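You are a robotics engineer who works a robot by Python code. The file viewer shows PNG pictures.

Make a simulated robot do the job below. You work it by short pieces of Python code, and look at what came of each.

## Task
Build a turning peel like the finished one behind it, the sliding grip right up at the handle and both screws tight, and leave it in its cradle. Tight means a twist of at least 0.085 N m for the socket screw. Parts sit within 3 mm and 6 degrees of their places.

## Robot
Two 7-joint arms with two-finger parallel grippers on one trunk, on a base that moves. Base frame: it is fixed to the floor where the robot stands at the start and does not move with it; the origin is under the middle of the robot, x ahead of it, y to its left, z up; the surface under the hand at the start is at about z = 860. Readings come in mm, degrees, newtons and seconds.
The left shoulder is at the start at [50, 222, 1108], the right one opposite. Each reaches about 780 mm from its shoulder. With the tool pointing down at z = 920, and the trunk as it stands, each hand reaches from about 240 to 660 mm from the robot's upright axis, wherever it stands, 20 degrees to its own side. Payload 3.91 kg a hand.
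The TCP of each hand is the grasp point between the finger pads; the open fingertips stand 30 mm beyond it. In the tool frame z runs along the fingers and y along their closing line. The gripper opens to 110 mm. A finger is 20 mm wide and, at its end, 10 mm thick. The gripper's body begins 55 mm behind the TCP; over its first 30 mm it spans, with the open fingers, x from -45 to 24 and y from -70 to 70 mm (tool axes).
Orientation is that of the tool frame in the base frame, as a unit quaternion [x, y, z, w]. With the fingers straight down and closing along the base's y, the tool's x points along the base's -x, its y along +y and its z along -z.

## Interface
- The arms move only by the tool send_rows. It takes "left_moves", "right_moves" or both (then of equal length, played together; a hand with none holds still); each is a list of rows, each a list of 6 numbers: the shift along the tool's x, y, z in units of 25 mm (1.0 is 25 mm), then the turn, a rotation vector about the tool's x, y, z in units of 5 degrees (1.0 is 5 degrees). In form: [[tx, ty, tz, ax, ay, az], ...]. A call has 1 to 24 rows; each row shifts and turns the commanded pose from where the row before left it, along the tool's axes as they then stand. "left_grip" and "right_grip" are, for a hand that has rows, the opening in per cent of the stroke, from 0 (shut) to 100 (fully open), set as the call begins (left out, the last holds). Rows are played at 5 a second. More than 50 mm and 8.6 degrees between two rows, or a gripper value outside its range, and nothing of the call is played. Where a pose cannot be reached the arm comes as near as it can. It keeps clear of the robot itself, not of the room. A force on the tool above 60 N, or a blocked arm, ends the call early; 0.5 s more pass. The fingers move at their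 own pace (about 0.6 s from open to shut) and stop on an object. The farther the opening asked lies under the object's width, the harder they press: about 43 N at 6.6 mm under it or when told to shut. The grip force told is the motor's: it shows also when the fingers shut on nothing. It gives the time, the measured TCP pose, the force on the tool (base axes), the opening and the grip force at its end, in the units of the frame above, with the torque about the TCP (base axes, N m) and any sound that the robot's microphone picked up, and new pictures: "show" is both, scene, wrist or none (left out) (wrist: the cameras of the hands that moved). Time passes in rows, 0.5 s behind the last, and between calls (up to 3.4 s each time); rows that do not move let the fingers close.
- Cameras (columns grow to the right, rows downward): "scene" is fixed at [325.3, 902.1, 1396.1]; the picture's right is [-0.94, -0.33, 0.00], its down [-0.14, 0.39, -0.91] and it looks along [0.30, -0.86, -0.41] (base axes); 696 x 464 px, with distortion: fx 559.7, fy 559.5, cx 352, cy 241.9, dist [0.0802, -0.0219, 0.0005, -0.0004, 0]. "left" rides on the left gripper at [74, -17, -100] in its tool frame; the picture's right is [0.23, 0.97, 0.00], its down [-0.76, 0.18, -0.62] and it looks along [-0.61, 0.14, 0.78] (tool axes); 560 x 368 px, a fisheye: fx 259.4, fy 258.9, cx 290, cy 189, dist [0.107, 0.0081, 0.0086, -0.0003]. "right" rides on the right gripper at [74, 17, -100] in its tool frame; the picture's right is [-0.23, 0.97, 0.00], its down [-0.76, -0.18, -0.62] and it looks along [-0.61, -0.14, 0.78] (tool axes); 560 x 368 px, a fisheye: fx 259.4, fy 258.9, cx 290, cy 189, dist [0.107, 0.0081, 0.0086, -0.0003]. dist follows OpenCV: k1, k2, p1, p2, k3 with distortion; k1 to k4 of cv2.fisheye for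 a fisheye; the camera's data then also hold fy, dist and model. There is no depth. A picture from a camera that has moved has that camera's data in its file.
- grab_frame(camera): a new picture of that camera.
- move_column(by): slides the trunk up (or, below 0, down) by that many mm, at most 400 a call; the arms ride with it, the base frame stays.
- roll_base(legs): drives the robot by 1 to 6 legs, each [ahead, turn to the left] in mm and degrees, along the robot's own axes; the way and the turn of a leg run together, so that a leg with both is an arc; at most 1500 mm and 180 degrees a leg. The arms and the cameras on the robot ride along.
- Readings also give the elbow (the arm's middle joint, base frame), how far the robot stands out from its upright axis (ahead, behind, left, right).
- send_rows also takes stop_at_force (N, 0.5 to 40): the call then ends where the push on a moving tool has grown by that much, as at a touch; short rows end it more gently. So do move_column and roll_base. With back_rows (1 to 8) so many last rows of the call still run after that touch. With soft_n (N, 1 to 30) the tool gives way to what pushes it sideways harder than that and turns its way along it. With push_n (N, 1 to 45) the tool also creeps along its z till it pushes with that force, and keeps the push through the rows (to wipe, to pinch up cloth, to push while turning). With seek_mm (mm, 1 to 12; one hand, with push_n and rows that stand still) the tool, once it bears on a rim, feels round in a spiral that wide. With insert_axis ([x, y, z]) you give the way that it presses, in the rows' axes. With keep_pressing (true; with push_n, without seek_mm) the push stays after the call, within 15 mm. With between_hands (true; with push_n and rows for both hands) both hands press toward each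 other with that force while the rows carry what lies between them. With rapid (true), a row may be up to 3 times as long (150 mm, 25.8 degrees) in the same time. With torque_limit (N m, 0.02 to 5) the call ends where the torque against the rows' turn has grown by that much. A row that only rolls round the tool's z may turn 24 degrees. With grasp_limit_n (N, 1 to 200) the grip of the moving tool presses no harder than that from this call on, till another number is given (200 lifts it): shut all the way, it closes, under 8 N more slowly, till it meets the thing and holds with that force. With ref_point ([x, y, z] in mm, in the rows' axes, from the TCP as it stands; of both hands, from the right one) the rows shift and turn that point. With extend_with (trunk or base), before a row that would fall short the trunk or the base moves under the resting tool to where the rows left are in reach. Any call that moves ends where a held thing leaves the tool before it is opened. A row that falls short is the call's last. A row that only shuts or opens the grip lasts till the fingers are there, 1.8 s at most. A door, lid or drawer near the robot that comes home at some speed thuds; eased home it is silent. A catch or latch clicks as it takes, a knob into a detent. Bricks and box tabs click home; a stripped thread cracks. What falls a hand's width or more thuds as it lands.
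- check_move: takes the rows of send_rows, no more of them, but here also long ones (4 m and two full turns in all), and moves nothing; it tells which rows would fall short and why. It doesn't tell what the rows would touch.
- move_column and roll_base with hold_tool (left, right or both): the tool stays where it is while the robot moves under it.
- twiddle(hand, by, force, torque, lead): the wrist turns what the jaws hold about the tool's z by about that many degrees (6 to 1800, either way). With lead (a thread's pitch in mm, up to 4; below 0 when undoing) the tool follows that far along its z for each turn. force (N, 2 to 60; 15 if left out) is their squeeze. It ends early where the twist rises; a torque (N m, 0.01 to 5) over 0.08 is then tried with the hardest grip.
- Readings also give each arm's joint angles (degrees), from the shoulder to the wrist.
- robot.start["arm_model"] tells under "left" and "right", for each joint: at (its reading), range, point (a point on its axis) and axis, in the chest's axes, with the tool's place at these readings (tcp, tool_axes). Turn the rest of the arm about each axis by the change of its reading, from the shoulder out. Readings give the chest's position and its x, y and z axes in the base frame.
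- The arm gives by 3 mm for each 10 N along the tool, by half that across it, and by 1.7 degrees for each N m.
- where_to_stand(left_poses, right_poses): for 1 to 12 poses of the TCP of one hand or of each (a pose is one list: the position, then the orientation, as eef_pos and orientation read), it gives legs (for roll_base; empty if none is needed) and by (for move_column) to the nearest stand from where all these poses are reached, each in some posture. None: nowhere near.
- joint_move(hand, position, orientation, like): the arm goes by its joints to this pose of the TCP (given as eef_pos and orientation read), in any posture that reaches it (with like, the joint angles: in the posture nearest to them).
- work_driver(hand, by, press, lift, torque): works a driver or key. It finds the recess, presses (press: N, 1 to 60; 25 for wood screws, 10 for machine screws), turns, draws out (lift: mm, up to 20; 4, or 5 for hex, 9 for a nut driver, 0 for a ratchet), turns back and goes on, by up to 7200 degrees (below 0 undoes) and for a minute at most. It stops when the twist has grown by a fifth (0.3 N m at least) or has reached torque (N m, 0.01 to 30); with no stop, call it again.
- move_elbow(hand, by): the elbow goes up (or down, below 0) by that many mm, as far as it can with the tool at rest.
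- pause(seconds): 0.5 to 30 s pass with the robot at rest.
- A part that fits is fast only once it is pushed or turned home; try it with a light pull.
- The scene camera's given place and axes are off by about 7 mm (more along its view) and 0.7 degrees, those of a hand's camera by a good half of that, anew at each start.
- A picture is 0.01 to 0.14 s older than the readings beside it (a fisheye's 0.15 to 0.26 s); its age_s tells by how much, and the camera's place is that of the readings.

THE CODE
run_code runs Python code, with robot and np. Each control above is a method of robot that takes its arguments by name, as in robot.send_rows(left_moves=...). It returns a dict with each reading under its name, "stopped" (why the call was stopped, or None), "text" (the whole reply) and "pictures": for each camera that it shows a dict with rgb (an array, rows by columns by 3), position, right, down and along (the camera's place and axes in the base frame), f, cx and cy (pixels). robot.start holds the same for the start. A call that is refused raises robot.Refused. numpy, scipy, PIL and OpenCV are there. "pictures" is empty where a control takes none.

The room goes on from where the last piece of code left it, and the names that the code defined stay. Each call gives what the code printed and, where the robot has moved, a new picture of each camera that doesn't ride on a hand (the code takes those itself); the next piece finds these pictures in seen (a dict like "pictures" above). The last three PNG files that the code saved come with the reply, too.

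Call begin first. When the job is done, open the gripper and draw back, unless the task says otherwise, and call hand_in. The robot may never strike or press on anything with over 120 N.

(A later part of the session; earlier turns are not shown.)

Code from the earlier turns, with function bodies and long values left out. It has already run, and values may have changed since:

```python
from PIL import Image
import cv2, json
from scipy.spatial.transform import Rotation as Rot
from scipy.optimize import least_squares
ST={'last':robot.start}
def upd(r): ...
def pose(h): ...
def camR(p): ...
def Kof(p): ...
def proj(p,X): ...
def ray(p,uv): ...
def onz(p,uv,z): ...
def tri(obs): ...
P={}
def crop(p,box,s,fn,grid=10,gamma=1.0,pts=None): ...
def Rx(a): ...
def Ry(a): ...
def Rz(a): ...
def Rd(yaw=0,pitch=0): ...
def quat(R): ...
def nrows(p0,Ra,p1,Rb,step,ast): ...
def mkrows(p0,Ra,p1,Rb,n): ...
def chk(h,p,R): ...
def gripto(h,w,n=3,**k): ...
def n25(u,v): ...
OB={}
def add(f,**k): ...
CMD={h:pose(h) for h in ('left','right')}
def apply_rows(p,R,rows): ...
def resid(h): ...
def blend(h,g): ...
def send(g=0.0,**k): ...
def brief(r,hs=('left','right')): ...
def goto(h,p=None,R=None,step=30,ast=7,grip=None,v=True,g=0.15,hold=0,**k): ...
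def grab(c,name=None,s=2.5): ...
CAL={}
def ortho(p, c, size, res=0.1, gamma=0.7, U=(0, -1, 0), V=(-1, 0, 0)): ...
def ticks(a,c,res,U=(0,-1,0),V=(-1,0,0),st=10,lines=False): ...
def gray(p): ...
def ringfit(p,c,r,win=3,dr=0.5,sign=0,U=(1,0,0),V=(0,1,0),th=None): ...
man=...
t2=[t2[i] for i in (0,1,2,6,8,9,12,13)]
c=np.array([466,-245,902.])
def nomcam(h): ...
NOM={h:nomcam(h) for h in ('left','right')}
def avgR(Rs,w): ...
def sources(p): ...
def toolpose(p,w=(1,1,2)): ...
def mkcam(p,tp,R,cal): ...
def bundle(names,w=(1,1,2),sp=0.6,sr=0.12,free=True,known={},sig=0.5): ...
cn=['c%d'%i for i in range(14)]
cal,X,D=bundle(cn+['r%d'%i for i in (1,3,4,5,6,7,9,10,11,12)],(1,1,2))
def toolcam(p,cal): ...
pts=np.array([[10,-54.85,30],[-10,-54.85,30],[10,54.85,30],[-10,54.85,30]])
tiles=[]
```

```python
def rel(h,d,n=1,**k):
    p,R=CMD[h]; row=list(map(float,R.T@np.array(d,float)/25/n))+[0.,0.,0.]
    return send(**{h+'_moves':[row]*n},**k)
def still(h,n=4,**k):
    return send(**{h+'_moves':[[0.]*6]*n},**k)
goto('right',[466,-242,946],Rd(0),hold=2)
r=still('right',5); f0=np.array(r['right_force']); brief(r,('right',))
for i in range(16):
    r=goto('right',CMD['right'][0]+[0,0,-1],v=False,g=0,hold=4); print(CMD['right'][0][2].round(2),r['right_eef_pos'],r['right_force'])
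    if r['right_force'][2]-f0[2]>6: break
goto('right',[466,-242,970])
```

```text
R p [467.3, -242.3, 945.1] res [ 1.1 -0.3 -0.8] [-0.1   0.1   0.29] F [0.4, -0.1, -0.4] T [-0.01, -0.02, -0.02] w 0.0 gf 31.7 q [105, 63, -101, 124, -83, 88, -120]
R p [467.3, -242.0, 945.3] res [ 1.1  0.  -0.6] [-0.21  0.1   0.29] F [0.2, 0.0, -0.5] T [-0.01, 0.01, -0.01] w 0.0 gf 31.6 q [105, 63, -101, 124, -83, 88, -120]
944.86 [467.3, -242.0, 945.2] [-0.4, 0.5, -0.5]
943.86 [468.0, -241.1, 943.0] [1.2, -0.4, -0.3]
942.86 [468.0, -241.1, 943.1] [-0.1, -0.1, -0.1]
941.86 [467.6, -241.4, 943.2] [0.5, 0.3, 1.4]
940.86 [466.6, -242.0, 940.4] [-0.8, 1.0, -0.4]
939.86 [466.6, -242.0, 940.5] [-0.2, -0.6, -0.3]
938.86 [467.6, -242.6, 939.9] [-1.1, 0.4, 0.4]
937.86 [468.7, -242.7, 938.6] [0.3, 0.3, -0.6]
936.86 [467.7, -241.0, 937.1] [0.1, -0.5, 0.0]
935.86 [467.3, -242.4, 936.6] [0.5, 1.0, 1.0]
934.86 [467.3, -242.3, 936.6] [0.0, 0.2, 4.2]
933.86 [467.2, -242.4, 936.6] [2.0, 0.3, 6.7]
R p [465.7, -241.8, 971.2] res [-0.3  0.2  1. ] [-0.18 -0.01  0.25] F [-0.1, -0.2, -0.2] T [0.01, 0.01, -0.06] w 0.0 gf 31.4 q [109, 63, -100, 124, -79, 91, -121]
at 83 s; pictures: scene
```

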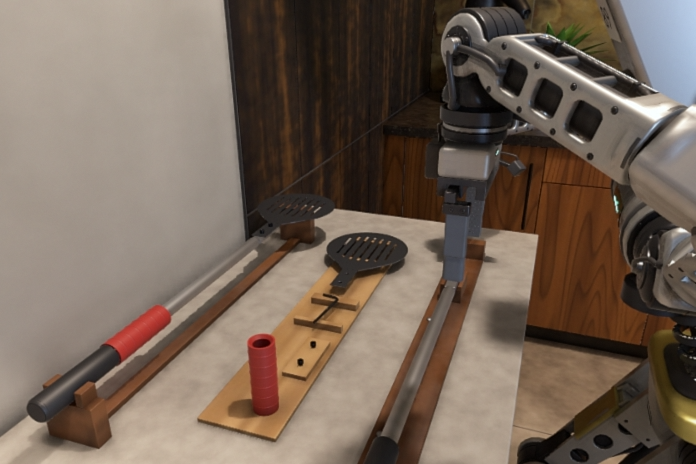

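```python
FING={'right':[(109.7,-1,1,(198.5,155.6)),(109.7,-1,-1,(210.4,180.3)),(109.7,1,1,(386.6,117.3)),(109.7,1,-1,(388,146.5)),(60.2,-1,1,(236,146)),(60.2,1,1,(343,124)),(30.3,-1,1,(261,141.5)),(30.3,1,1,(316.5,129)),(10.2,-1,1,(278,138)),(10.2,1,1,(298.5,132.5))]}
def bundle(names,w=(1,1,2),sp=0.5,sr=0.1,known={},kz={},sig=0.4):
    h=P[names[0]]['cam']
    obs=[(f,n,uv) for (f,n),uv in OB.items() if n in names]
    fs=sorted(set(o[0] for o in obs)); fs=[f for f in fs if sum(o[0]==f for o in obs)>=2 or f in known]; obs=[o for o in obs if o[0] in fs]
    TP={n:toolpose(P[n],w) for n in names}
    X0=[known[f] if f in known else tri([(P[n],uv) for g,n,uv in obs if g==f])[0] for f in fs]
    x0=np.r_[np.zeros(6),np.ravel(X0),np.zeros(6*len(names)),0,10,30]
    def fun(x):
        cal=x[:6];X=x[6:6+3*len(fs)].reshape(-1,3);D=x[6+3*len(fs):-3].reshape(-1,6); r=[]
        for i,n in enumerate(names):
            tp,R=TP[n]; tp=tp+D[i,:3]; R=Rot.from_rotvec(np.radians(D[i,3:])).as_matrix()@R
            q=mkcam(P[n],tp,R,cal); oo=[o for o in obs if o[1]==n]
            if oo: r+=list((proj(q,[X[fs.index(o[0])] for o in oo])-np.array([o[2] for o in oo])).ravel()/sig)
        fun.n=len(r)
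        for i,n in enumerate(names):
            k=1 if 'cmd' in P[n] else 1.5; r+=list(D[i,:3]/sp/k)+list(D[i,3:]/sr/k)
        for f in known:
            if f in fs: r+=list((X[fs.index(f)]-known[f])/0.3)
        for f in kz: r.append((X[fs.index(f)][2]-kz[f])/0.4)
        q=toolcam(P[names[0]],cal); dl,hx,zt=x[-3:]
        for ww,sy,sx,uv in FING.get(h,[]): r+=list((proj(q,[sx*hx,sy*(ww/2+dl),zt])[0]-uv)/0.6)
        r+=[dl/1.5,(hx-10)/0.5,(zt-30)/1]
        return np.r_[r,cal[:3]/3,cal[3:]/0.4]
    s=least_squares(fun,x0,loss='soft_l1',f_scale=2); x=s.x
    cov=np.linalg.inv(s.jac.T@s.jac)
    print('rms px',(np.sqrt(np.mean(s.fun[:fun.n]**2))*sig).round(2),'cal',x[:6],'sd',np.sqrt(np.diag(cov))[:6],'fing',x[-3:])
    return x[:6],dict(zip(fs,x[6:6+3*len(fs)].reshape(-1,3))),x[6+3*len(fs):-3].reshape(-1,6)
rn=['r%d'%i for i in (1,3,4,5,9,10,11,12)]
cal,X,D=bundle(cn+rn)
cal,X,D=bundle(cn+rn,kz={'post1':906.2,'post2':906.2})
for f in X: print(f,X[f])
CAL['right']=cal; W=dict(X)
def fixcam(p,w=(1,1,2)):
    if 'raw' not in p: p['raw']=(p['position'].copy(),camR(p).copy())
    tp,R=toolpose(p,w); p['tp']=(tp,R); p.update(mkcam(p,tp,R,CAL[p['cam']]))
for n,p in P.items():
    if p['cam']=='right': fixcam(p)
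```

```text
rms px 0.3 cal [ 0.06 -1.09 -3.67  0.04  0.08 -0.15] sd [0.49 0.35 0.8  0.09 0.15 0.13] fing [ 1.11  9.75 28.44]
rms px 0.3 cal [ 0.04 -1.14 -2.76  0.02  0.11 -0.16] sd [0.49 0.35 0.66 0.09 0.14 0.13] fing [ 1.12  9.77 29.43]
A [465.06 -83.11 907.12]
B [465.01 -44.91 906.92]
C [676.46 -38.24 887.5 ]
D [676.59   0.4  887.6 ]
keytip [667.44 147.53 886.42]
n1 [661.57  15.93 886.26]
n2 [692.11  15.79 887.78]
post1 [ 430.99 -253.81  906.43]
post2 [ 500.33 -253.97  906.39]
st1 [487.26  47.86 868.04]
tt1 [ 454.99 -102.9   906.39]
tt2 [ 474.95 -103.31  906.96]
at 83 s; pictures: none, as the robot has not moved
```

```python
AM=robot.start['arm_model']
def fk(h,q,chest=None):
    m=AM[h]; R=np.eye(3); t=np.zeros(3); pts=[]
    for i in range(7):
        a=np.array(m['axis'][i]);a=a/np.linalg.norm(a);c=np.array(m['point'][i])
        pts.append(R@c+t)
        Ri=Rot.from_rotvec(a*np.radians(q[i]-m['at'][i])).as_matrix()
        t=R@(c-Ri@c)+t; R=R@Ri
    cp,cR=chest if chest is not None else (np.array(ST['last']['chest position']),np.array(ST['last']['chest axes']).T)
    return cp+cR@(R@np.array(m['tcp'])+t), cR@R@np.array(m['tool_axes']).T, [cp+cR@x for x in pts]
def ik(h,p,R,q0,chest=None,wreg=0.02,marg=3):
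    rg=np.array(AM[h]['range']); lo=rg[:,0]+marg;hi=rg[:,1]-marg; q0=np.clip(np.array(q0,float),lo+.01,hi-.01)
    def f(q):
        a,b,_=fk(h,q,chest); return np.r_[a-p,np.degrees(Rot.from_matrix(b@R.T).as_rotvec())*3,wreg*(q-q0)]
    s=least_squares(f,q0,bounds=(lo,hi)); return s.x,np.linalg.norm(s.fun[:6])
for h in ('left','right'): print(fk(h,ST['last'][h+'_joint angles'])[0],ST['last'][h+'_eef_pos'])
qr=np.array(ST['last']['right_joint angles']); ch=(np.zeros(3),np.eye(3)); a,b,pp=fk('right',qr,ch)
import itertools
for s in itertools.product([1,-1],repeat=4):
    q=qr*np.array([1,1,s[0],1,s[1],s[2],s[3]]); a2,b2,pp2=fk('left',q,ch)
    if np.linalg.norm(a2*[1,-1,1]-a)<10: print(s,a2,b2.round(2).tolist())
for p,R in [((652,349,990),Rd(0)),((645,225,910),Rd(0)),((465,250,900),Rd(90)),((465,250,900),Rd(-90)),((465,-80,930),Rd(0)),((465,-80,930),Rd(-90))]:
    for q0 in (ST['last']['left_joint angles'],[105,20,95,90,75,-90,100],[105,20,-95,90,-75,90,-100],[105,20,95,90,75,90,100]):
        q,e=ik('left',np.array(p),R,q0); print(p,q.round(0),round(e,1),fk('left',q)[2][3].round(0))
```

```text
[ 400.69  331.37 1169.31] [402.0, 330.1, 1167.7]
[ 464.89 -241.41  970.99] [465.7, -241.8, 971.2]
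(1, 1, 1, 1) [ 356.09  240.91 -135.12] [[-1.0, 0.01, -0.0], [0.01, 1.0, 0.0], [0.0, 0.0, -1.0]]
(1, 1, 1, -1) [ 356.12  240.98 -135.12] [[0.49, 0.87, -0.0], [0.87, -0.49, 0.0], [0.0, -0.0, -1.0]]
(652, 349, 990) [-56. 142.  39.  66. 126. -78.  12.] 0.0 [ 371.  394. 1229.]
(652, 349, 990) [119. -10. 130.  66.  48.  75. 141.] 0.0 [ 424.  183. 1240.]
(652, 349, 990) [ 104.   46.  -99.   66.  -82.   94. -161.] 0.0 [ 374.  424. 1155.]
(652, 349, 990) [103. -18.  98.  66.  77.  92. 133.] 0.0 [ 443.  151. 1168.]
(645, 225, 910) [-63. 144.  47.  85. 115. -62.  36.] 22.4 [ 389.  385. 1207.]
(645, 225, 910) [117. -20. 144.  71.  48.  66. 152.] 13.5 [ 420.  131. 1220.]
(645, 225, 910) [  96.   37. -102.   76.  -83.   84. -142.] 0.0 [ 408.  387. 1129.]
(645, 225, 910) [117. -20. 144.  71.  48.  66. 152.] 13.5 [ 420.  131. 1220.]
(465, 250, 900) [-40. 136.  24. 125. 108. -52. 144.] 0.0 [ 313.  425. 1262.]
(465, 250, 900) [134. -20. 144. 132.  89.  51. 169.] 61.5 [ 376.  131. 1290.]
(465, 250, 900) [  99.   65. -104.  125.  -90.   83.  -31.] 0.0 [ 301.  485. 1124.]
(465, 250, 900) [134. -20. 144. 132.  89.  51. 169.] 61.5 [ 376.  131. 1290.]
(465, 250, 900) [-48. 126.  36. 125. 101. -63. -33.] 0.0 [ 308.  456. 1218.]
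(465, 250, 900) [134. -20. 144. 132. -91. -51. 169.] 61.6 [ 376.  131. 1290.]
(465, 250, 900) [ 130.   44. -144.  138. -105.   62. -169.] 70.4 [ 341.  422. 1234.]
(465, 250, 900) [133. -20. 144. 121.  67.  55.  18.] 45.8 [ 379.  131. 1287.]
(465, -80, 930) [-63. 144.  67. 127. 101. -44.  86.] 136.6 [ 388.  382. 1213.]
(465, -80, 930) [  71.   -3.  -69.   94.   71. -112.   89.] 0.0 [ 443.  189. 1018.]
(465, -80, 930) [100.   1. -97.  94. -80.  82. -88.] 0.0 [ 454.  206. 1155.]
(465, -80, 930) [ 86. -20. 144.   5.  64. 111. 169.] 215.9 [ 442.  131. 1070.]
(465, -80, 930) [-63. 144.  67. 127. 101. -44.  -4.] 136.6 [ 388.  382. 1213.]
(465, -80, 930) [ 14. -20. -47. 115. 161. 112. 128.] 100.9 [238. 107. 843.]
(465, -80, 930) [  93.    2.  -91.   98.  -90.   89. -169.] 19.0 [ 457.  210. 1123.]
(465, -80, 930) [ 87. -20. 144.   5.  65. 112. 111.] 194.1 [ 442.  131. 1075.]
at 83 s; pictures: none, as the robot has not moved
```

```python
goto('right',[430,-260,1050],Rd(0),grip=100)
p=np.array([480,330,1170.]); q,e=ik('left',p,Rd(0),[115,50,-85,100,-65,105,-110]); print(q,e)
def jmove(h,p,R,like):
    r=upd(robot.joint_move(hand=h,position=list(map(float,p)),orientation=quat(R),like=list(map(float,like))))
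    CMD[h]=(np.array(p,float),R) if not r['stopped'] else pose(h); brief(r,(h,)); return r
try: jmove('left',p,Rd(0),q)
except robot.Refused as e: print(e)
```

```text
R p [428.5, -261.8, 1048.7] res [-1.3 -1.5 -1.1] [-0.1  -0.19  0.  ] F [0.4, 0.0, -0.1] T [0.0, 0.03, -0.01] w 109.9 gf 0.0 q [118, 68, -92, 126, -67, 103, -120]
[ 148.14   59.53 -116.41   95.85  -59.46  112.   -144.27] 0.019750092752966898
L p [480.5, 330.4, 1170.2] res [0.5 0.4 0.2] [-0.23  0.    0.11] F [0.4, 1.0, -1.0] T [-0.02, -0.01, 0.0] w 109.9 gf 0.0 q [149, 59, -118, 96, -59, 112, -145]
at 90 s; pictures: scene
```

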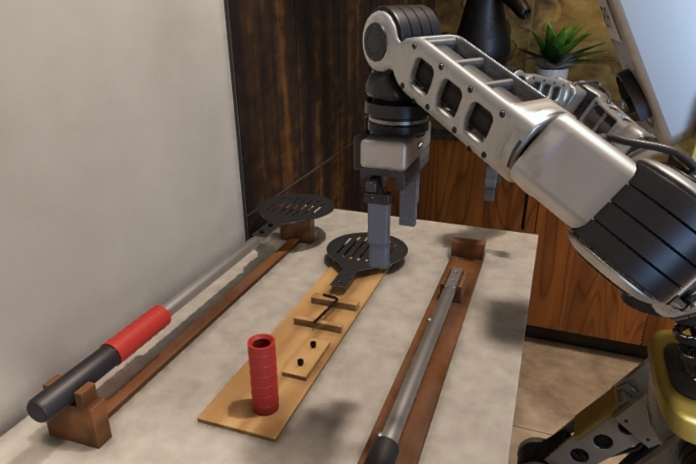

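```python
views=[([466,-55,975],Rd(0)),([466,-40,970],Rd(-45)),([470,-50,970],Rd(45)),([470,-70,975],Rd(90)),([480,-60,975],Rd(150)),([600,60,1000],Rd(30)),([630,200,960],Rd(0)),([640,200,960],Rd(90)),([620,345,1040],Rd(0)),([650,320,1040],Rd(90)),([670,345,1040],Rd(170)),([466,420,990],Rd(90)),([450,470,990],Rd(10))]
goto('left',[480,150,1080],Rd(0),g=0.3)
for i,(p,R) in enumerate(views):
    if i==8: goto('left',[620,200,1050],Rd(30))
    if i==11: goto('left',[520,380,1060],Rd(110))
    goto('left',p,R,g=max(0.12,1/(i+3)),hold=2); grab('left','d%d'%i,0)
def sheet(names,fn,nc=3):
    ims=[P[n]['rgb'].copy() for n in names]
    for a,n in zip(ims,names): cv2.putText(a,n,(5,360),0,0.7,(0,255,0),2)
    while len(ims)%nc: ims.append(ims[0]*0)
    Image.fromarray(np.vstack([np.hstack(ims[j:j+nc]) for j in range(0,len(ims),nc)])).save(fn)
sheet(['d%d'%i for i in range(6)],'s1.png'); sheet(['d%d'%i for i in range(6,13)],'s2.png')
```

```text
L p [481.3, 151.5, 1079.3] res [ 0.9  1.1 -0.5] [0.08 0.08 0.08] F [-0.6, -0.5, -0.4] T [0.04, -0.04, -0.01] w 109.9 gf 0.2 q [137, 39, -115, 110, -54, 86, -118]
L p [464.9, -55.8, 974.8] res [-0.7 -0.5 -0.1] [-0.    0.08  0.08] F [-0.2, 0.1, 0.1] T [-0.01, -0.02, -0.01] w 109.9 gf 0.2 q [124, 1, -114, 97, -56, 67, -98]
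L p [465.9, -40.8, 969.9] res [-0.1 -0.6 -0.1] [-0.05  0.11 -0.13] F [-0.2, -1.1, 0.3] T [0.01, 0.03, -0.02] w 109.9 gf 0.1 q [118, 6, -108, 100, -63, 72, -140]
L p [470.5, -50.3, 969.8] res [ 0.4 -0.2 -0.2] [ 0.   -0.    0.02] F [-0.5, 0.5, -0.2] T [-0.01, -0.03, 0.02] w 109.9 gf 0.0 q [130, -1, -120, 98, -49, 61, -58]
L p [471.5, -71.1, 975.0] res [ 1.2 -0.9 -0. ] [0.14 0.14 0.27] F [-0.8, -0.3, 0.1] T [-0.02, 0.0, -0.02] w 109.9 gf 0.0 q [136, -9, -126, 93, -37, 58, -20]
L p [482.1, -60.0, 974.1] res [ 1.8 -0.  -0.8] [ 0.12  0.07 -0.02] F [-0.1, 0.1, 1.2] T [0.01, 0.0, -0.02] w 109.9 gf 0.1 q [136, -8, -129, 93, -35, 56, 36]
L p [600.4, 60.2, 999.2] res [ 0.4  0.2 -0.7] [0.1  0.03 0.11] F [0.0, 0.4, 0.5] T [0.03, -0.03, 0.01] w 109.9 gf 0.0 q [117, 16, -115, 80, -61, 80, -95]
!! large residual left [ 5.1  0.1 -1.6] [ 0.    0.11 -0.23]
L p [635.1, 200.1, 958.4] res [ 4.5  0.1 -1.4] [ 0.   0.1 -0.2] F [-0.2, 0.4, -0.2] T [0.03, 0.05, -0.03] w 109.9 gf 0.0 q [111, 33, -117, 79, -69, 80, -140]
L p [638.3, 201.4, 959.1] res [-1.5  1.2 -0.8] [0.07 0.07 0.14] F [0.4, -0.6, -0.6] T [0.0, -0.02, 0.01] w 109.9 gf 0.0 q [115, 31, -124, 78, -64, 77, -52]
L p [619.3, 199.6, 1050.9] res [-0.6 -0.3  0.8] [-0.14 -0.24  0.11] F [-0.3, -0.5, -0.2] T [0.03, -0.02, 0.01] w 109.9 gf 0.0 q [121, 34, -113, 79, -64, 90, -110]
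L p [618.9, 346.1, 1042.5] res [-1.   1.   2.2] [ 0.1 -0.  -0.1] F [-0.5, 0.2, 0.6] T [-0.05, 0.0, 0.01] w 109.9 gf 0.1 q [120, 49, -114, 74, -72, 95, -158]
L p [650.4, 320.6, 1039.4] res [ 0.4  0.5 -0.5] [0.14 0.14 0.14] F [1.1, -0.4, -0.2] T [0.02, 0.01, -0.04] w 109.9 gf 0.1 q [120, 40, -120, 65, -66, 91, -70]
L p [670.5, 344.9, 1040.8] res [ 0.4 -0.1  0.7] [-0.09  0.11  0.01] F [0.1, -0.5, -0.2] T [0.02, -0.01, -0.02] w 109.9 gf 0.1 q [119, 36, -124, 54, -62, 91, 1]
L p [519.6, 380.6, 1060.8] res [-0.3  0.5  0.7] [ 0.24 -0.17 -0.18] F [0.5, -0.7, 0.7] T [0.04, 0.02, -0.03] w 109.9 gf 0.1 q [137, 67, -122, 98, -72, 100, -43]
L p [465.9, 418.0, 988.9] res [-0.1 -1.8 -1. ] [0.   0.14 0.  ] F [1.1, -0.4, -0.4] T [-0.01, -0.01, -0.01] w 109.9 gf 0.1 q [134, 85, -123, 110, -83, 100, -66]
L p [449.4, 470.7, 989.2] res [-0.5  0.6 -0.7] [-0.12  0.19 -0.01] F [-0.3, -0.1, 1.3] T [0.01, -0.02, 0.01] w 109.9 gf 0.1 q [130, 91, -115, 105, -87, 105, -156]
at 129 s; pictures: scene, s1.png, s2.png
```

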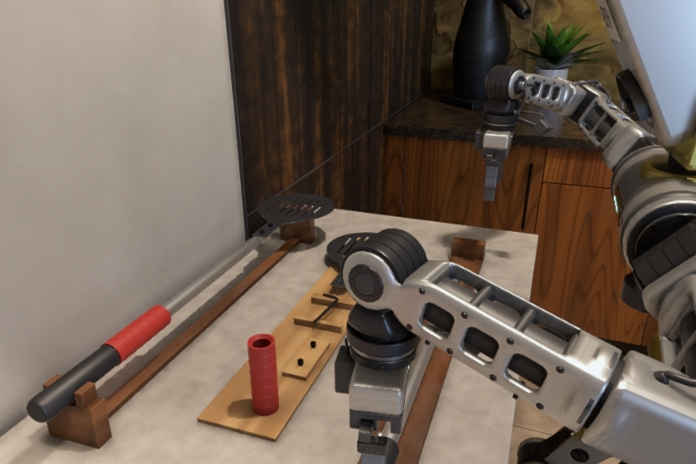

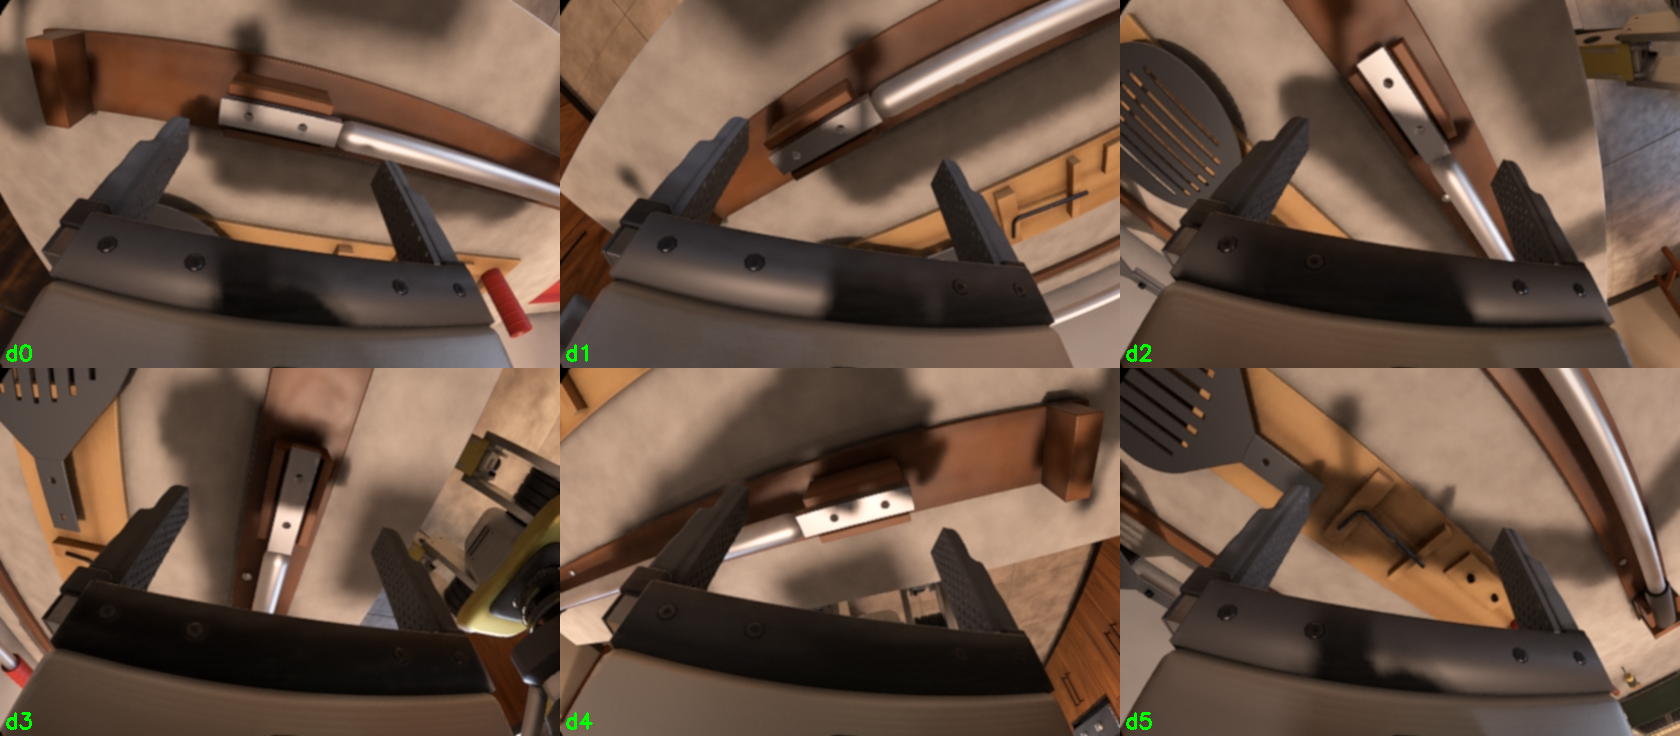

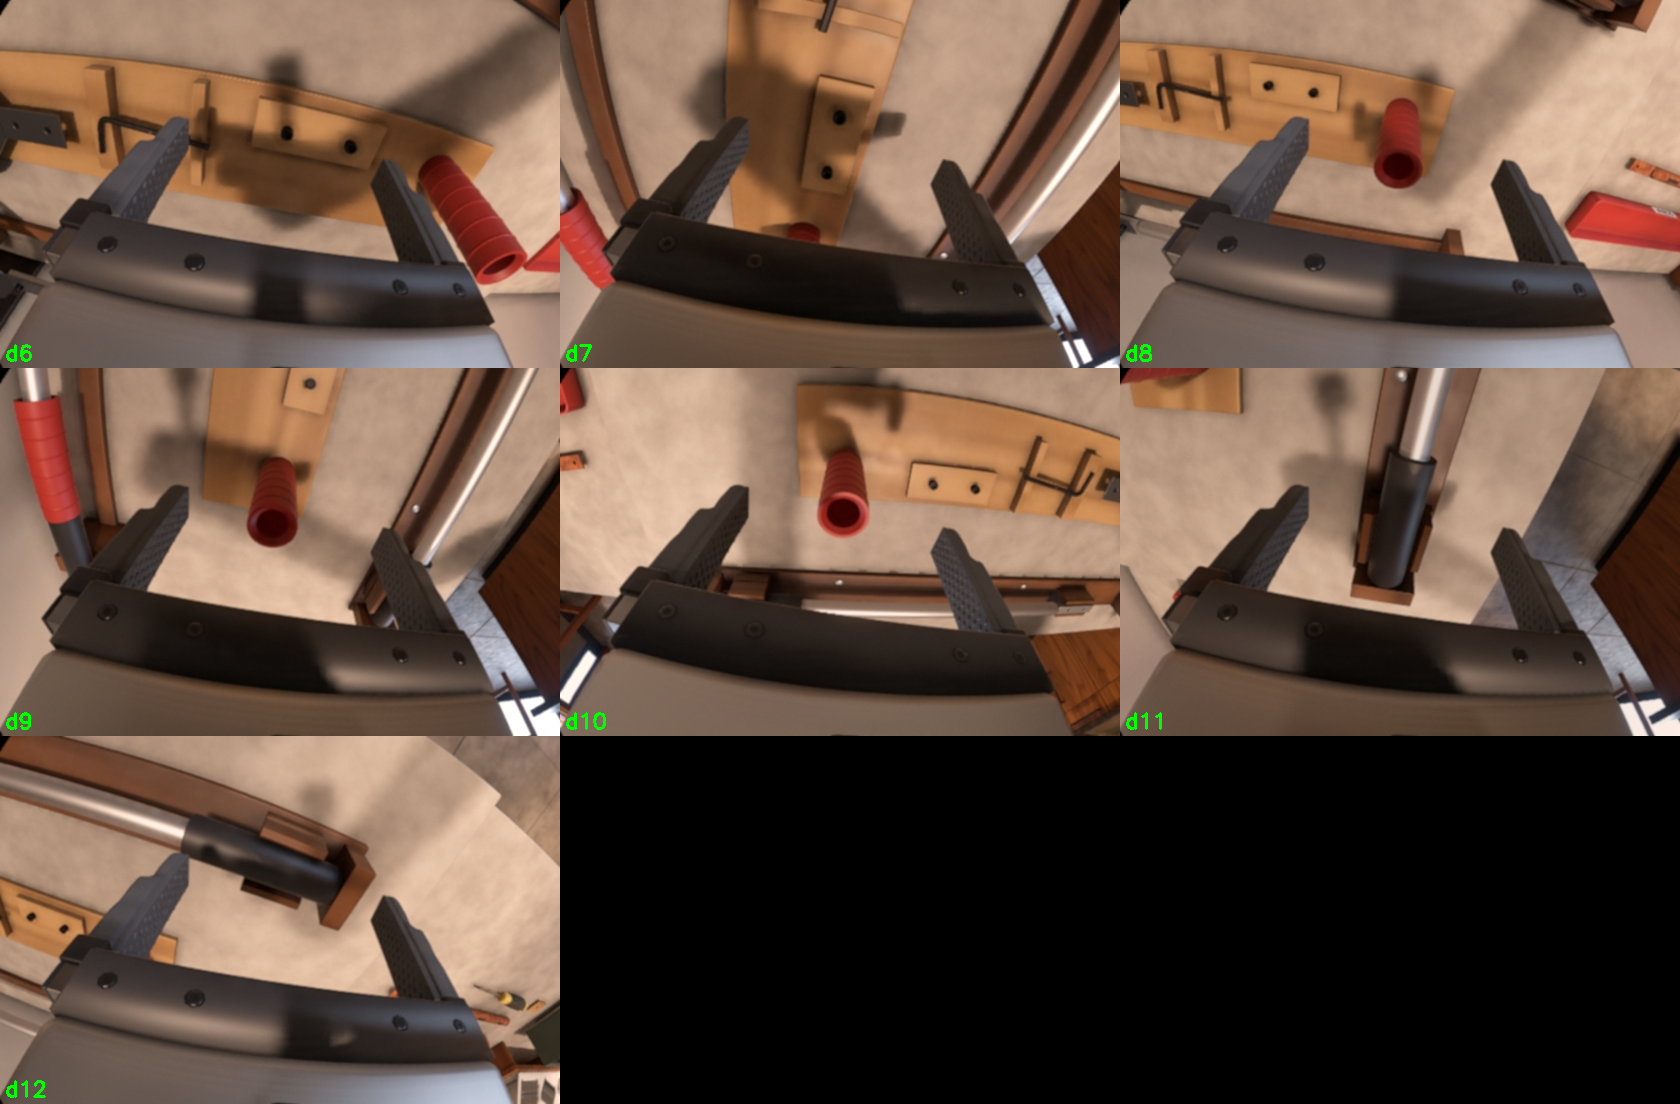

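```python
def blob(p,uv,r=5,sign=-1):
    G=p['rgb'].astype(float).mean(2); u,v=uv
    for it in range(4):
        yy,xx=np.mgrid[int(v)-r-3:int(v)+r+4,int(u)-r-3:int(u)+r+4]; ok=(yy>=0)&(yy<G.shape[0])&(xx>=0)&(xx<G.shape[1]); yy=yy[ok];xx=xx[ok]
        d=np.hypot(xx-u,yy-v); g=G[yy,xx]; bg=np.median(g[(d>r)&(d<r+2)]); w=(g-bg)*sign; w=np.clip(w,0,None)*(d<=r); w=np.clip(w/ (w.max()+1e-9),0.2,0.7)-0.2
        if w.sum()==0: break
        u=(w*xx).sum()/w.sum(); v=(w*yy).sum()/w.sum()
    return np.array([u,v])
def off(n,uv):
    i=int(n[1:]); i=i if i<6 else i-6
    return (uv[0]-560*(i%3),uv[1]-368*(i//3))
L={'A':dict(d0=(249,117),d1=(796,156),d2=(1388,83),d3=(299,478),d4=(885,505)),'B':dict(d0=(303,127),d1=(840,129),d2=(1420,129),d3=(287,525),d4=(834,518)),'C':dict(d5=(1266,462),d3=(56,481)),'st1':dict(d3=(247,577),d4=(572,573)),'st2':dict(d7=(944,255),d9=(416,509),d10=(839,582),d11=(1401,376),d5=(1622,562)),
'post1':dict(d0=(27,38),d4=(1092,497)),'post2':dict(d0=(45,124),d4=(1103,410)),'sp1':dict(d6=(259,97),d7=(874,87),d8=(1251,63),d10=(992,502)),'sp2':dict(d6=(387,127),d7=(843,193),d8=(1340,75),d9=(321,414),d10=(906,497))}
for f,d in L.items():
    for n,uv in d.items():
        uv=np.array(off(n,uv),float)
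        if f in 'ABC' and (f,n) not in (('A','d1'),('B','d2')): q=blob(P[n],uv,5); print(f,n,q-uv); uv=q if np.linalg.norm(q-uv)<1 else uv
        if f[:2]=='st': uv=blob(P[n],uv,5,1)
        OB[(f,n)]=uv
for n,uv in dict(d8=(1398,164),d9=(272,523),d10=(843,513)).items():
    X0=onz(P[n],off(n,uv),977); q,s=ringfit(P[n],X0,18,win=3,dr=0.7); print(n,q,s); OB[('G',n)]=proj(P[n],q)[0]
crop(P['d10'],(140,100,220,180),8,'a.png',grid=5,gamma=0.6); crop(P['d9'],(350,140,430,220),8,'b.png',grid=5,gamma=0.6)
Image.fromarray(np.hstack([np.array(Image.open(f)) for f in ('a.png','b.png')])).save('a.png')
dn=['d%d'%i for i in range(12)]
cal,X,D=bundle(dn,known={f:W[f] for f in ('A','B','C','st1','post1','post2')},sig=0.6)
for f in X: print(f,X[f])
print(proj(toolcam(P['d0'],cal),[[9.8,-56,29.4],[-9.8,-56,29.4],[9.8,56,29.4],[-9.8,56,29.4]]))
```

```text
A d0 [-0.59 -1.7 ]
A d2 [ 0.02 -0.36]
A d3 [-0.22 -2.47]
A d4 [-0.26 -0.82]
B d0 [-0.86  0.56]
B d1 [-1.62 -0.11]
B d3 [-0.9  -0.02]
B d4 [-0.17 -0.81]
C d5 [-0.46 -0.31]
C d3 [-3.24 -0.76]
d8 [655.3  344.94 977.  ] 0.9610937577440662
d9 [657.56 349.04 977.  ] 1.2241891763686052
d10 [654.82 350.16 977.  ] 1.1613860977400499
rms px 20.68 cal [-2.51  2.99  2.45  0.26  0.46  0.07] sd [0.81 0.54 0.6  0.14 0.22 0.1 ] fing [ 0. 10. 30.]
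A [465.2  -83.05 907.19]
B [465.01 -45.1  906.69]
C [675.92 -38.07 887.31]
G [654.85 347.31 976.67]
post1 [ 430.85 -253.82  906.55]
post2 [ 500.09 -253.85  906.29]
sp1 [625.68 176.58 871.28]
sp2 [625.37 277.04 871.77]
st1 [487.3   48.46 868.43]
st2 [486.63 347.66 868.57]
[[187.99 117.15]
 [187.56 148.35]
 [383.47 157.63]
 [370.41 183.66]]
at 129 s; pictures: b.png, a.png
```

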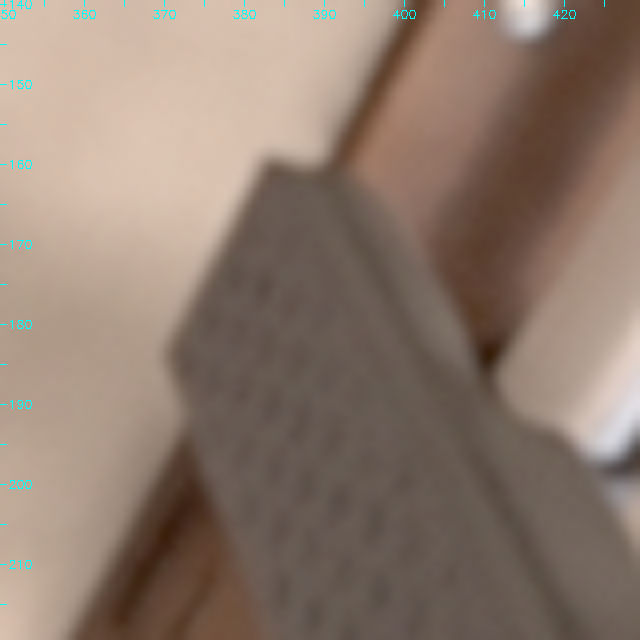

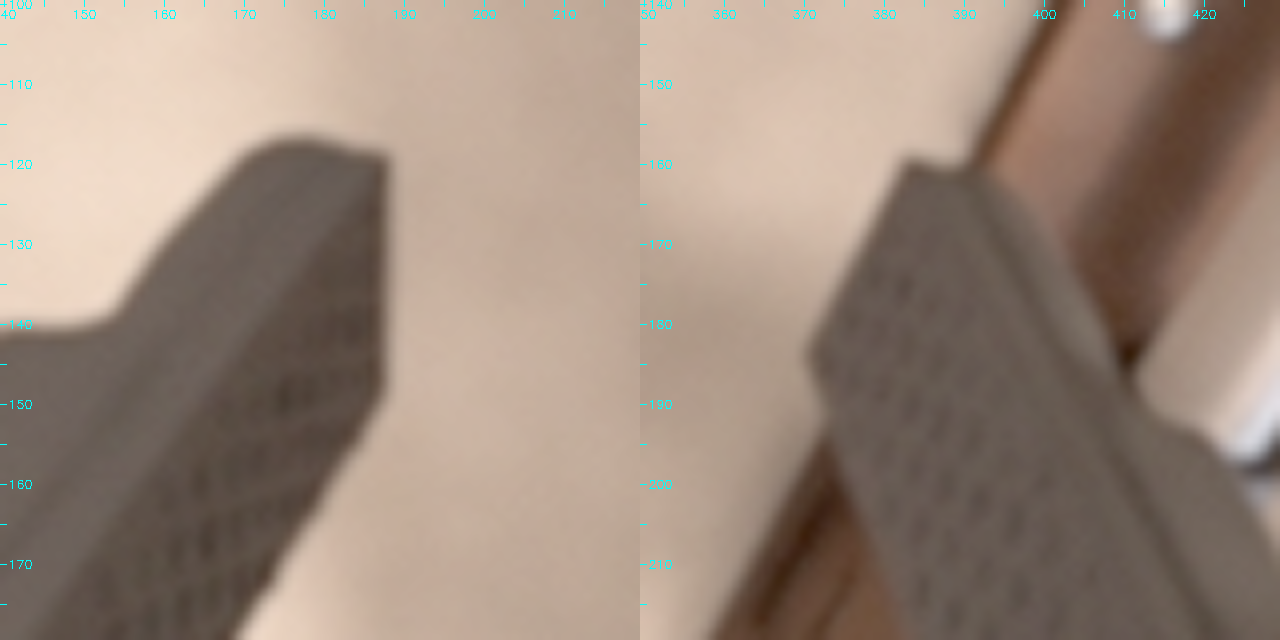

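```python
CAL['left']=cal
for n,p in P.items():
    if p['cam']=='left': fixcam(p)
for (f,n),uv in list(OB.items()):
    if n in dn and f in X:
        e=np.linalg.norm(proj(P[n],X[f])[0]-uv)
        if e>3.5: print('drop',f,n,e); del OB[(f,n)]
FING['left']=[(109.9,-1,1,(188.2,118.3)),(109.9,-1,-1,(187.8,149)),(109.9,1,1,(383,158.7)),(109.9,1,-1,(370.2,184))]
cal,X,D=bundle(dn,known={f:W[f] for f in ('A','B','C','st1','post1','post2')},sig=0.6); CAL['left']=cal
for n,p in P.items():
    if p['cam']=='left': fixcam(p)
for f in X:
    if f not in W: W[f]=X[f]; print(f,X[f])
def oshow(p,c,size,res,**k):
    st=k.pop('st',10); ln=k.pop('lines',False)
    return ticks(ortho(p,c,size,res,**k),c,res,k.get('U',(0,-1,0)),k.get('V',(-1,0,0)),st=st,lines=ln)
def save(a,fn='o.png'): Image.fromarray(a).save(fn)
save(np.hstack([oshow(P[n],W['G'],(46,46),0.1,gamma=0.5,st=5) for n in ('d8','d9','d10')]),'a.png')
save(np.vstack([oshow(P[n],(465,460,901),(260,80),0.2,gamma=0.5) for n in ('d11','d12')]),'b.png')
save(np.vstack([oshow(P[n],(465,-40,z),(160,50),0.125,gamma=0.6) for n,z in (('c5',906.7),('c5',901),('r3',901))]),'c.png')
```

```text
drop C d3 3.7920806774872173
drop st1 d4 173.8175541533539
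drop sp1 d10 4.850317329030404
rms px 0.66 cal [-2.29  2.59  2.6   0.18  0.42 -0.07] sd [0.77 0.47 0.57 0.13 0.22 0.09] fing [ 0.74  9.63 28.94]
G [654.82 347.25 976.17]
sp1 [625.4  176.95 870.66]
sp2 [625.19 276.92 871.71]
st2 [486.48 347.28 868.75]
at 129 s; pictures: a.png, b.png, c.png
```

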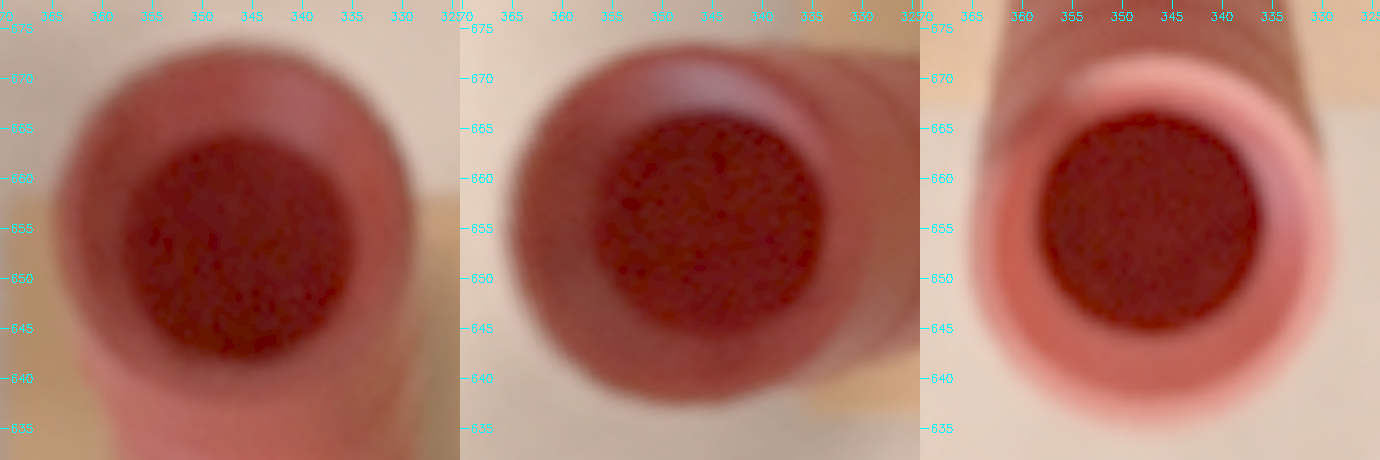

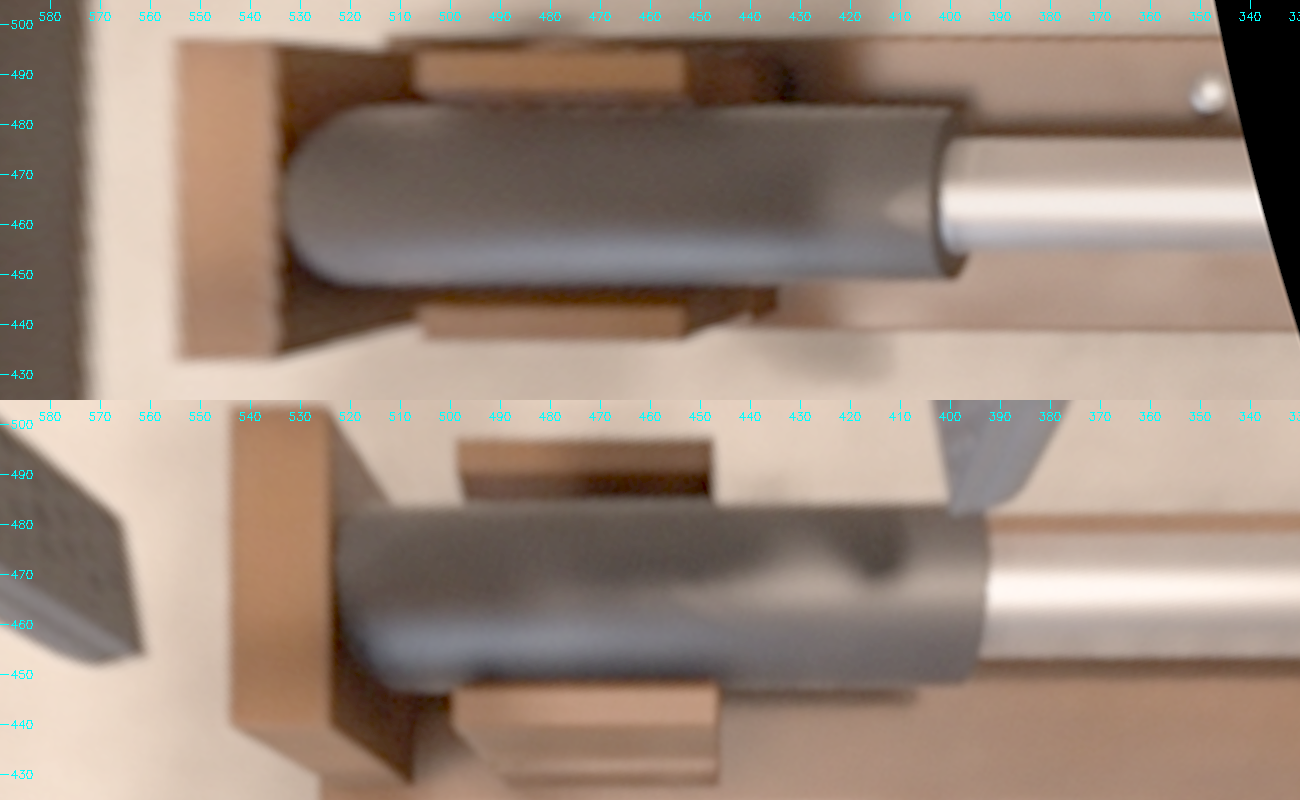

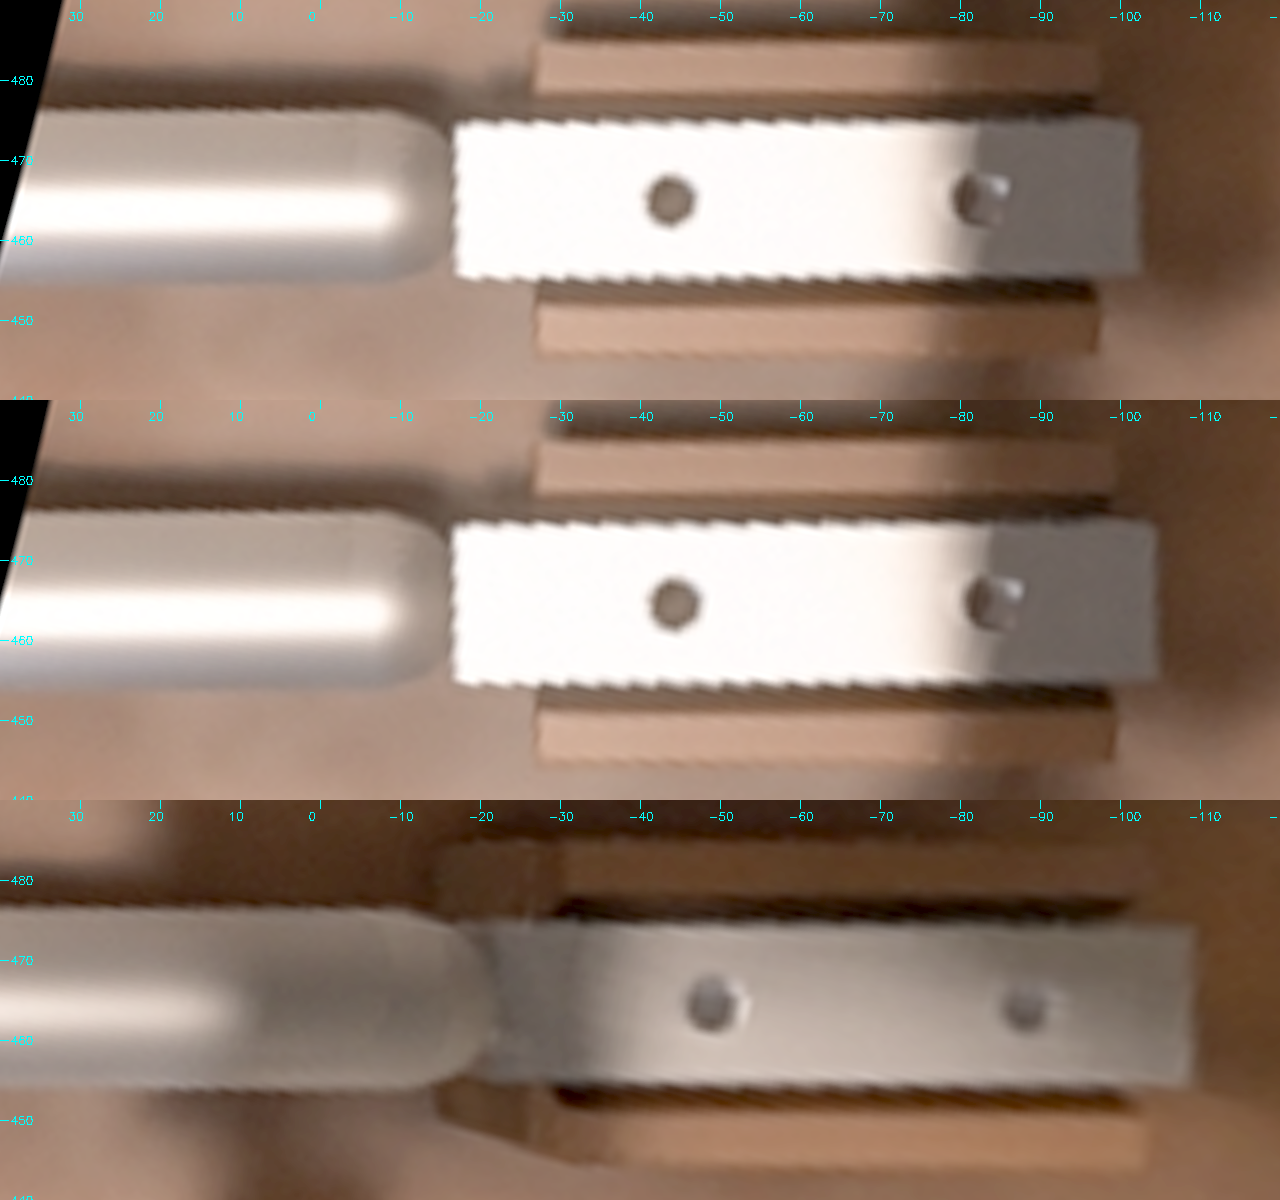

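```python
def chk(h,way):
    p0,Ra=CMD[h]; rows=[]
    for p,R in way:
        p=np.array(p,float); rows+=mkrows(p0,Ra,p,R,nrows(p0,Ra,p,R,100,25)); p0,Ra=p,R
    print(robot.check_move(**{h+'_moves':rows})['text'])
G=W['G']
goto('left',[520,400,1060],Rd(60)); goto('left',[G[0],G[1],1030],Rd(90),grip=60,hold=2)
RH=Rx(-90)@Rd(90)
chk('left',[([G[0],G[1],966],Rd(90)),([G[0],G[1],1060],Rd(90)),([520,70,1060],RH)])
chk('right',[([520,5,1130],Rd(-90)),([520,5,1060],Rd(-90))])
p=grab('left','e0'); q,s=ringfit(p,G,18,win=3,dr=0.7); print(q,s)
```

```text
L p [518.6, 403.0, 1059.8] res [-1.2  2.6 -0.2] [-0.13  0.04  0.13] F [0.2, -0.8, 0.5] T [0.02, 0.02, 0.05] w 109.9 gf 0.0 q [129, 71, -112, 95, -76, 104, -96]
L p [655.9, 343.9, 1031.2] res [ 0.9 -2.8  1. ] [-0.    0.    0.14] F [-0.6, 0.0, 0.2] T [0.02, -0.03, -0.02] w 66.0 gf 0.1 q [114, 42, -113, 62, -72, 94, -73]
every row is in reach
every row is in reach
[653.97 349.6  976.17] 1.4538665772017552
at 133 s; pictures: scene, e0.png
```

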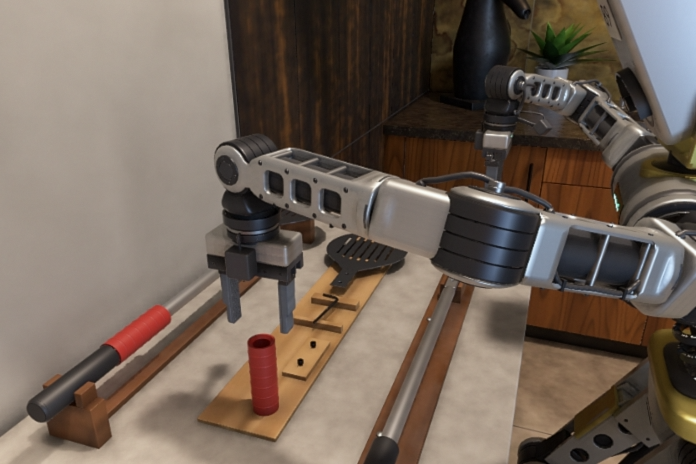

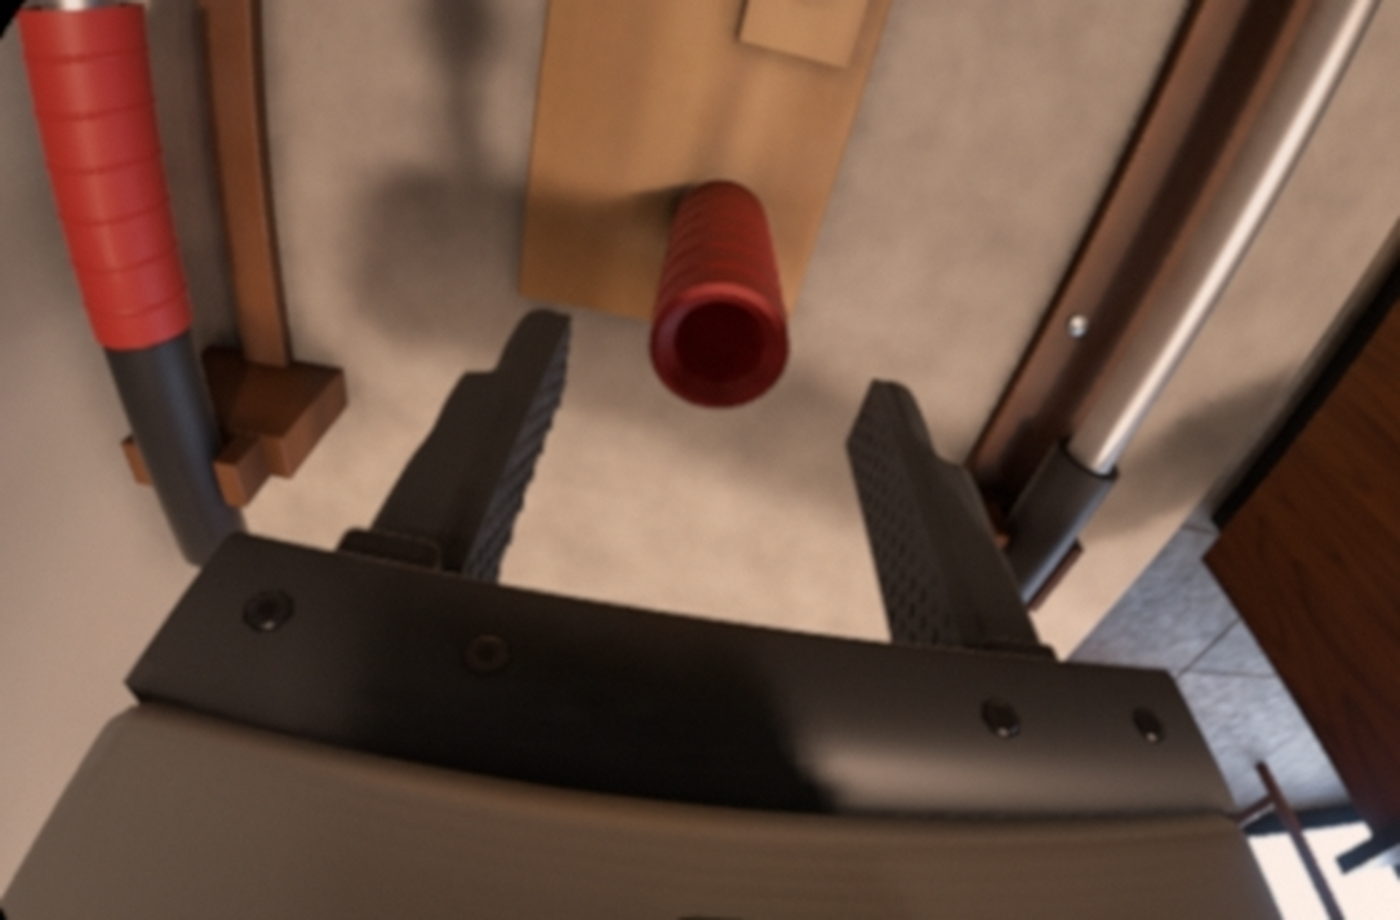

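```python
def intool(p,X): tp,R=p['tp']; return R.T@(np.array(X)-tp)
goto('left',[654.5,348,990],Rd(90),step=15,hold=3,g=0.3)
p=grab('left','e1',0); q,s=ringfit(p,G,18,win=3,dr=0.7); print(q,s,intool(p,q),p['tp'][0])
d=q-p['tp'][0]
goto('left',[CMD['left'][0][0]+d[0],CMD['left'][0][1]+d[1],966],step=10,hold=2,g=0)
gripto('left',38,3); gripto('left',25,4)
p=grab('left','e2',0)
goto('left',CMD['left'][0]+[0,0,90],step=15,g=0,hold=2); grab('left','e3');
```

```text
L p [652.9, 349.5, 991.1] res [-1.1  1.   0.8] [-0.   -0.    0.11] F [-0.1, -0.8, 0.3] T [-0.02, -0.03, 0.0] w 66.0 gf 0.1 q [111, 45, -113, 66, -73, 89, -72]
[654.92 348.6  976.17] 1.5810537340322302 [ 0.32 -1.36 14.79] [653.57 348.93 990.97]
L p [655.2, 348.7, 967.1] res [-0.2  0.6  1.1] [-0.   -0.    0.11] F [0.4, -0.1, 0.7] T [0.0, 0.01, 0.0] w 66.0 gf 0.1 q [110, 44, -116, 66, -72, 85, -72]
L p [655.2, 348.6, 967.0] res [-0.2  0.5  1. ] [-0.   -0.    0.11] F [0.2, 0.8, 1.0] T [0.0, 0.01, 0.01] w 38.1 gf 0.0 q [110, 44, -116, 66, -72, 85, -72]
L p [655.2, 348.6, 967.0] res [-0.2  0.5  1. ] [-0.   -0.    0.11] F [-0.1, -0.5, -0.1] T [0.02, 0.01, 0.01] w 36.0 gf 43.0 q [110, 44, -116, 66, -72, 85, -72]
L p [655.3, 346.7, 1053.4] res [-0.1 -1.4 -2.6] [-0.    0.16 -0.05] F [0.4, -0.8, -0.8] T [0.02, 0.02, 0.0] w 36.0 gf 43.1 q [117, 41, -113, 59, -71, 96, -75]
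at 139 s; pictures: scene, e3.png
```

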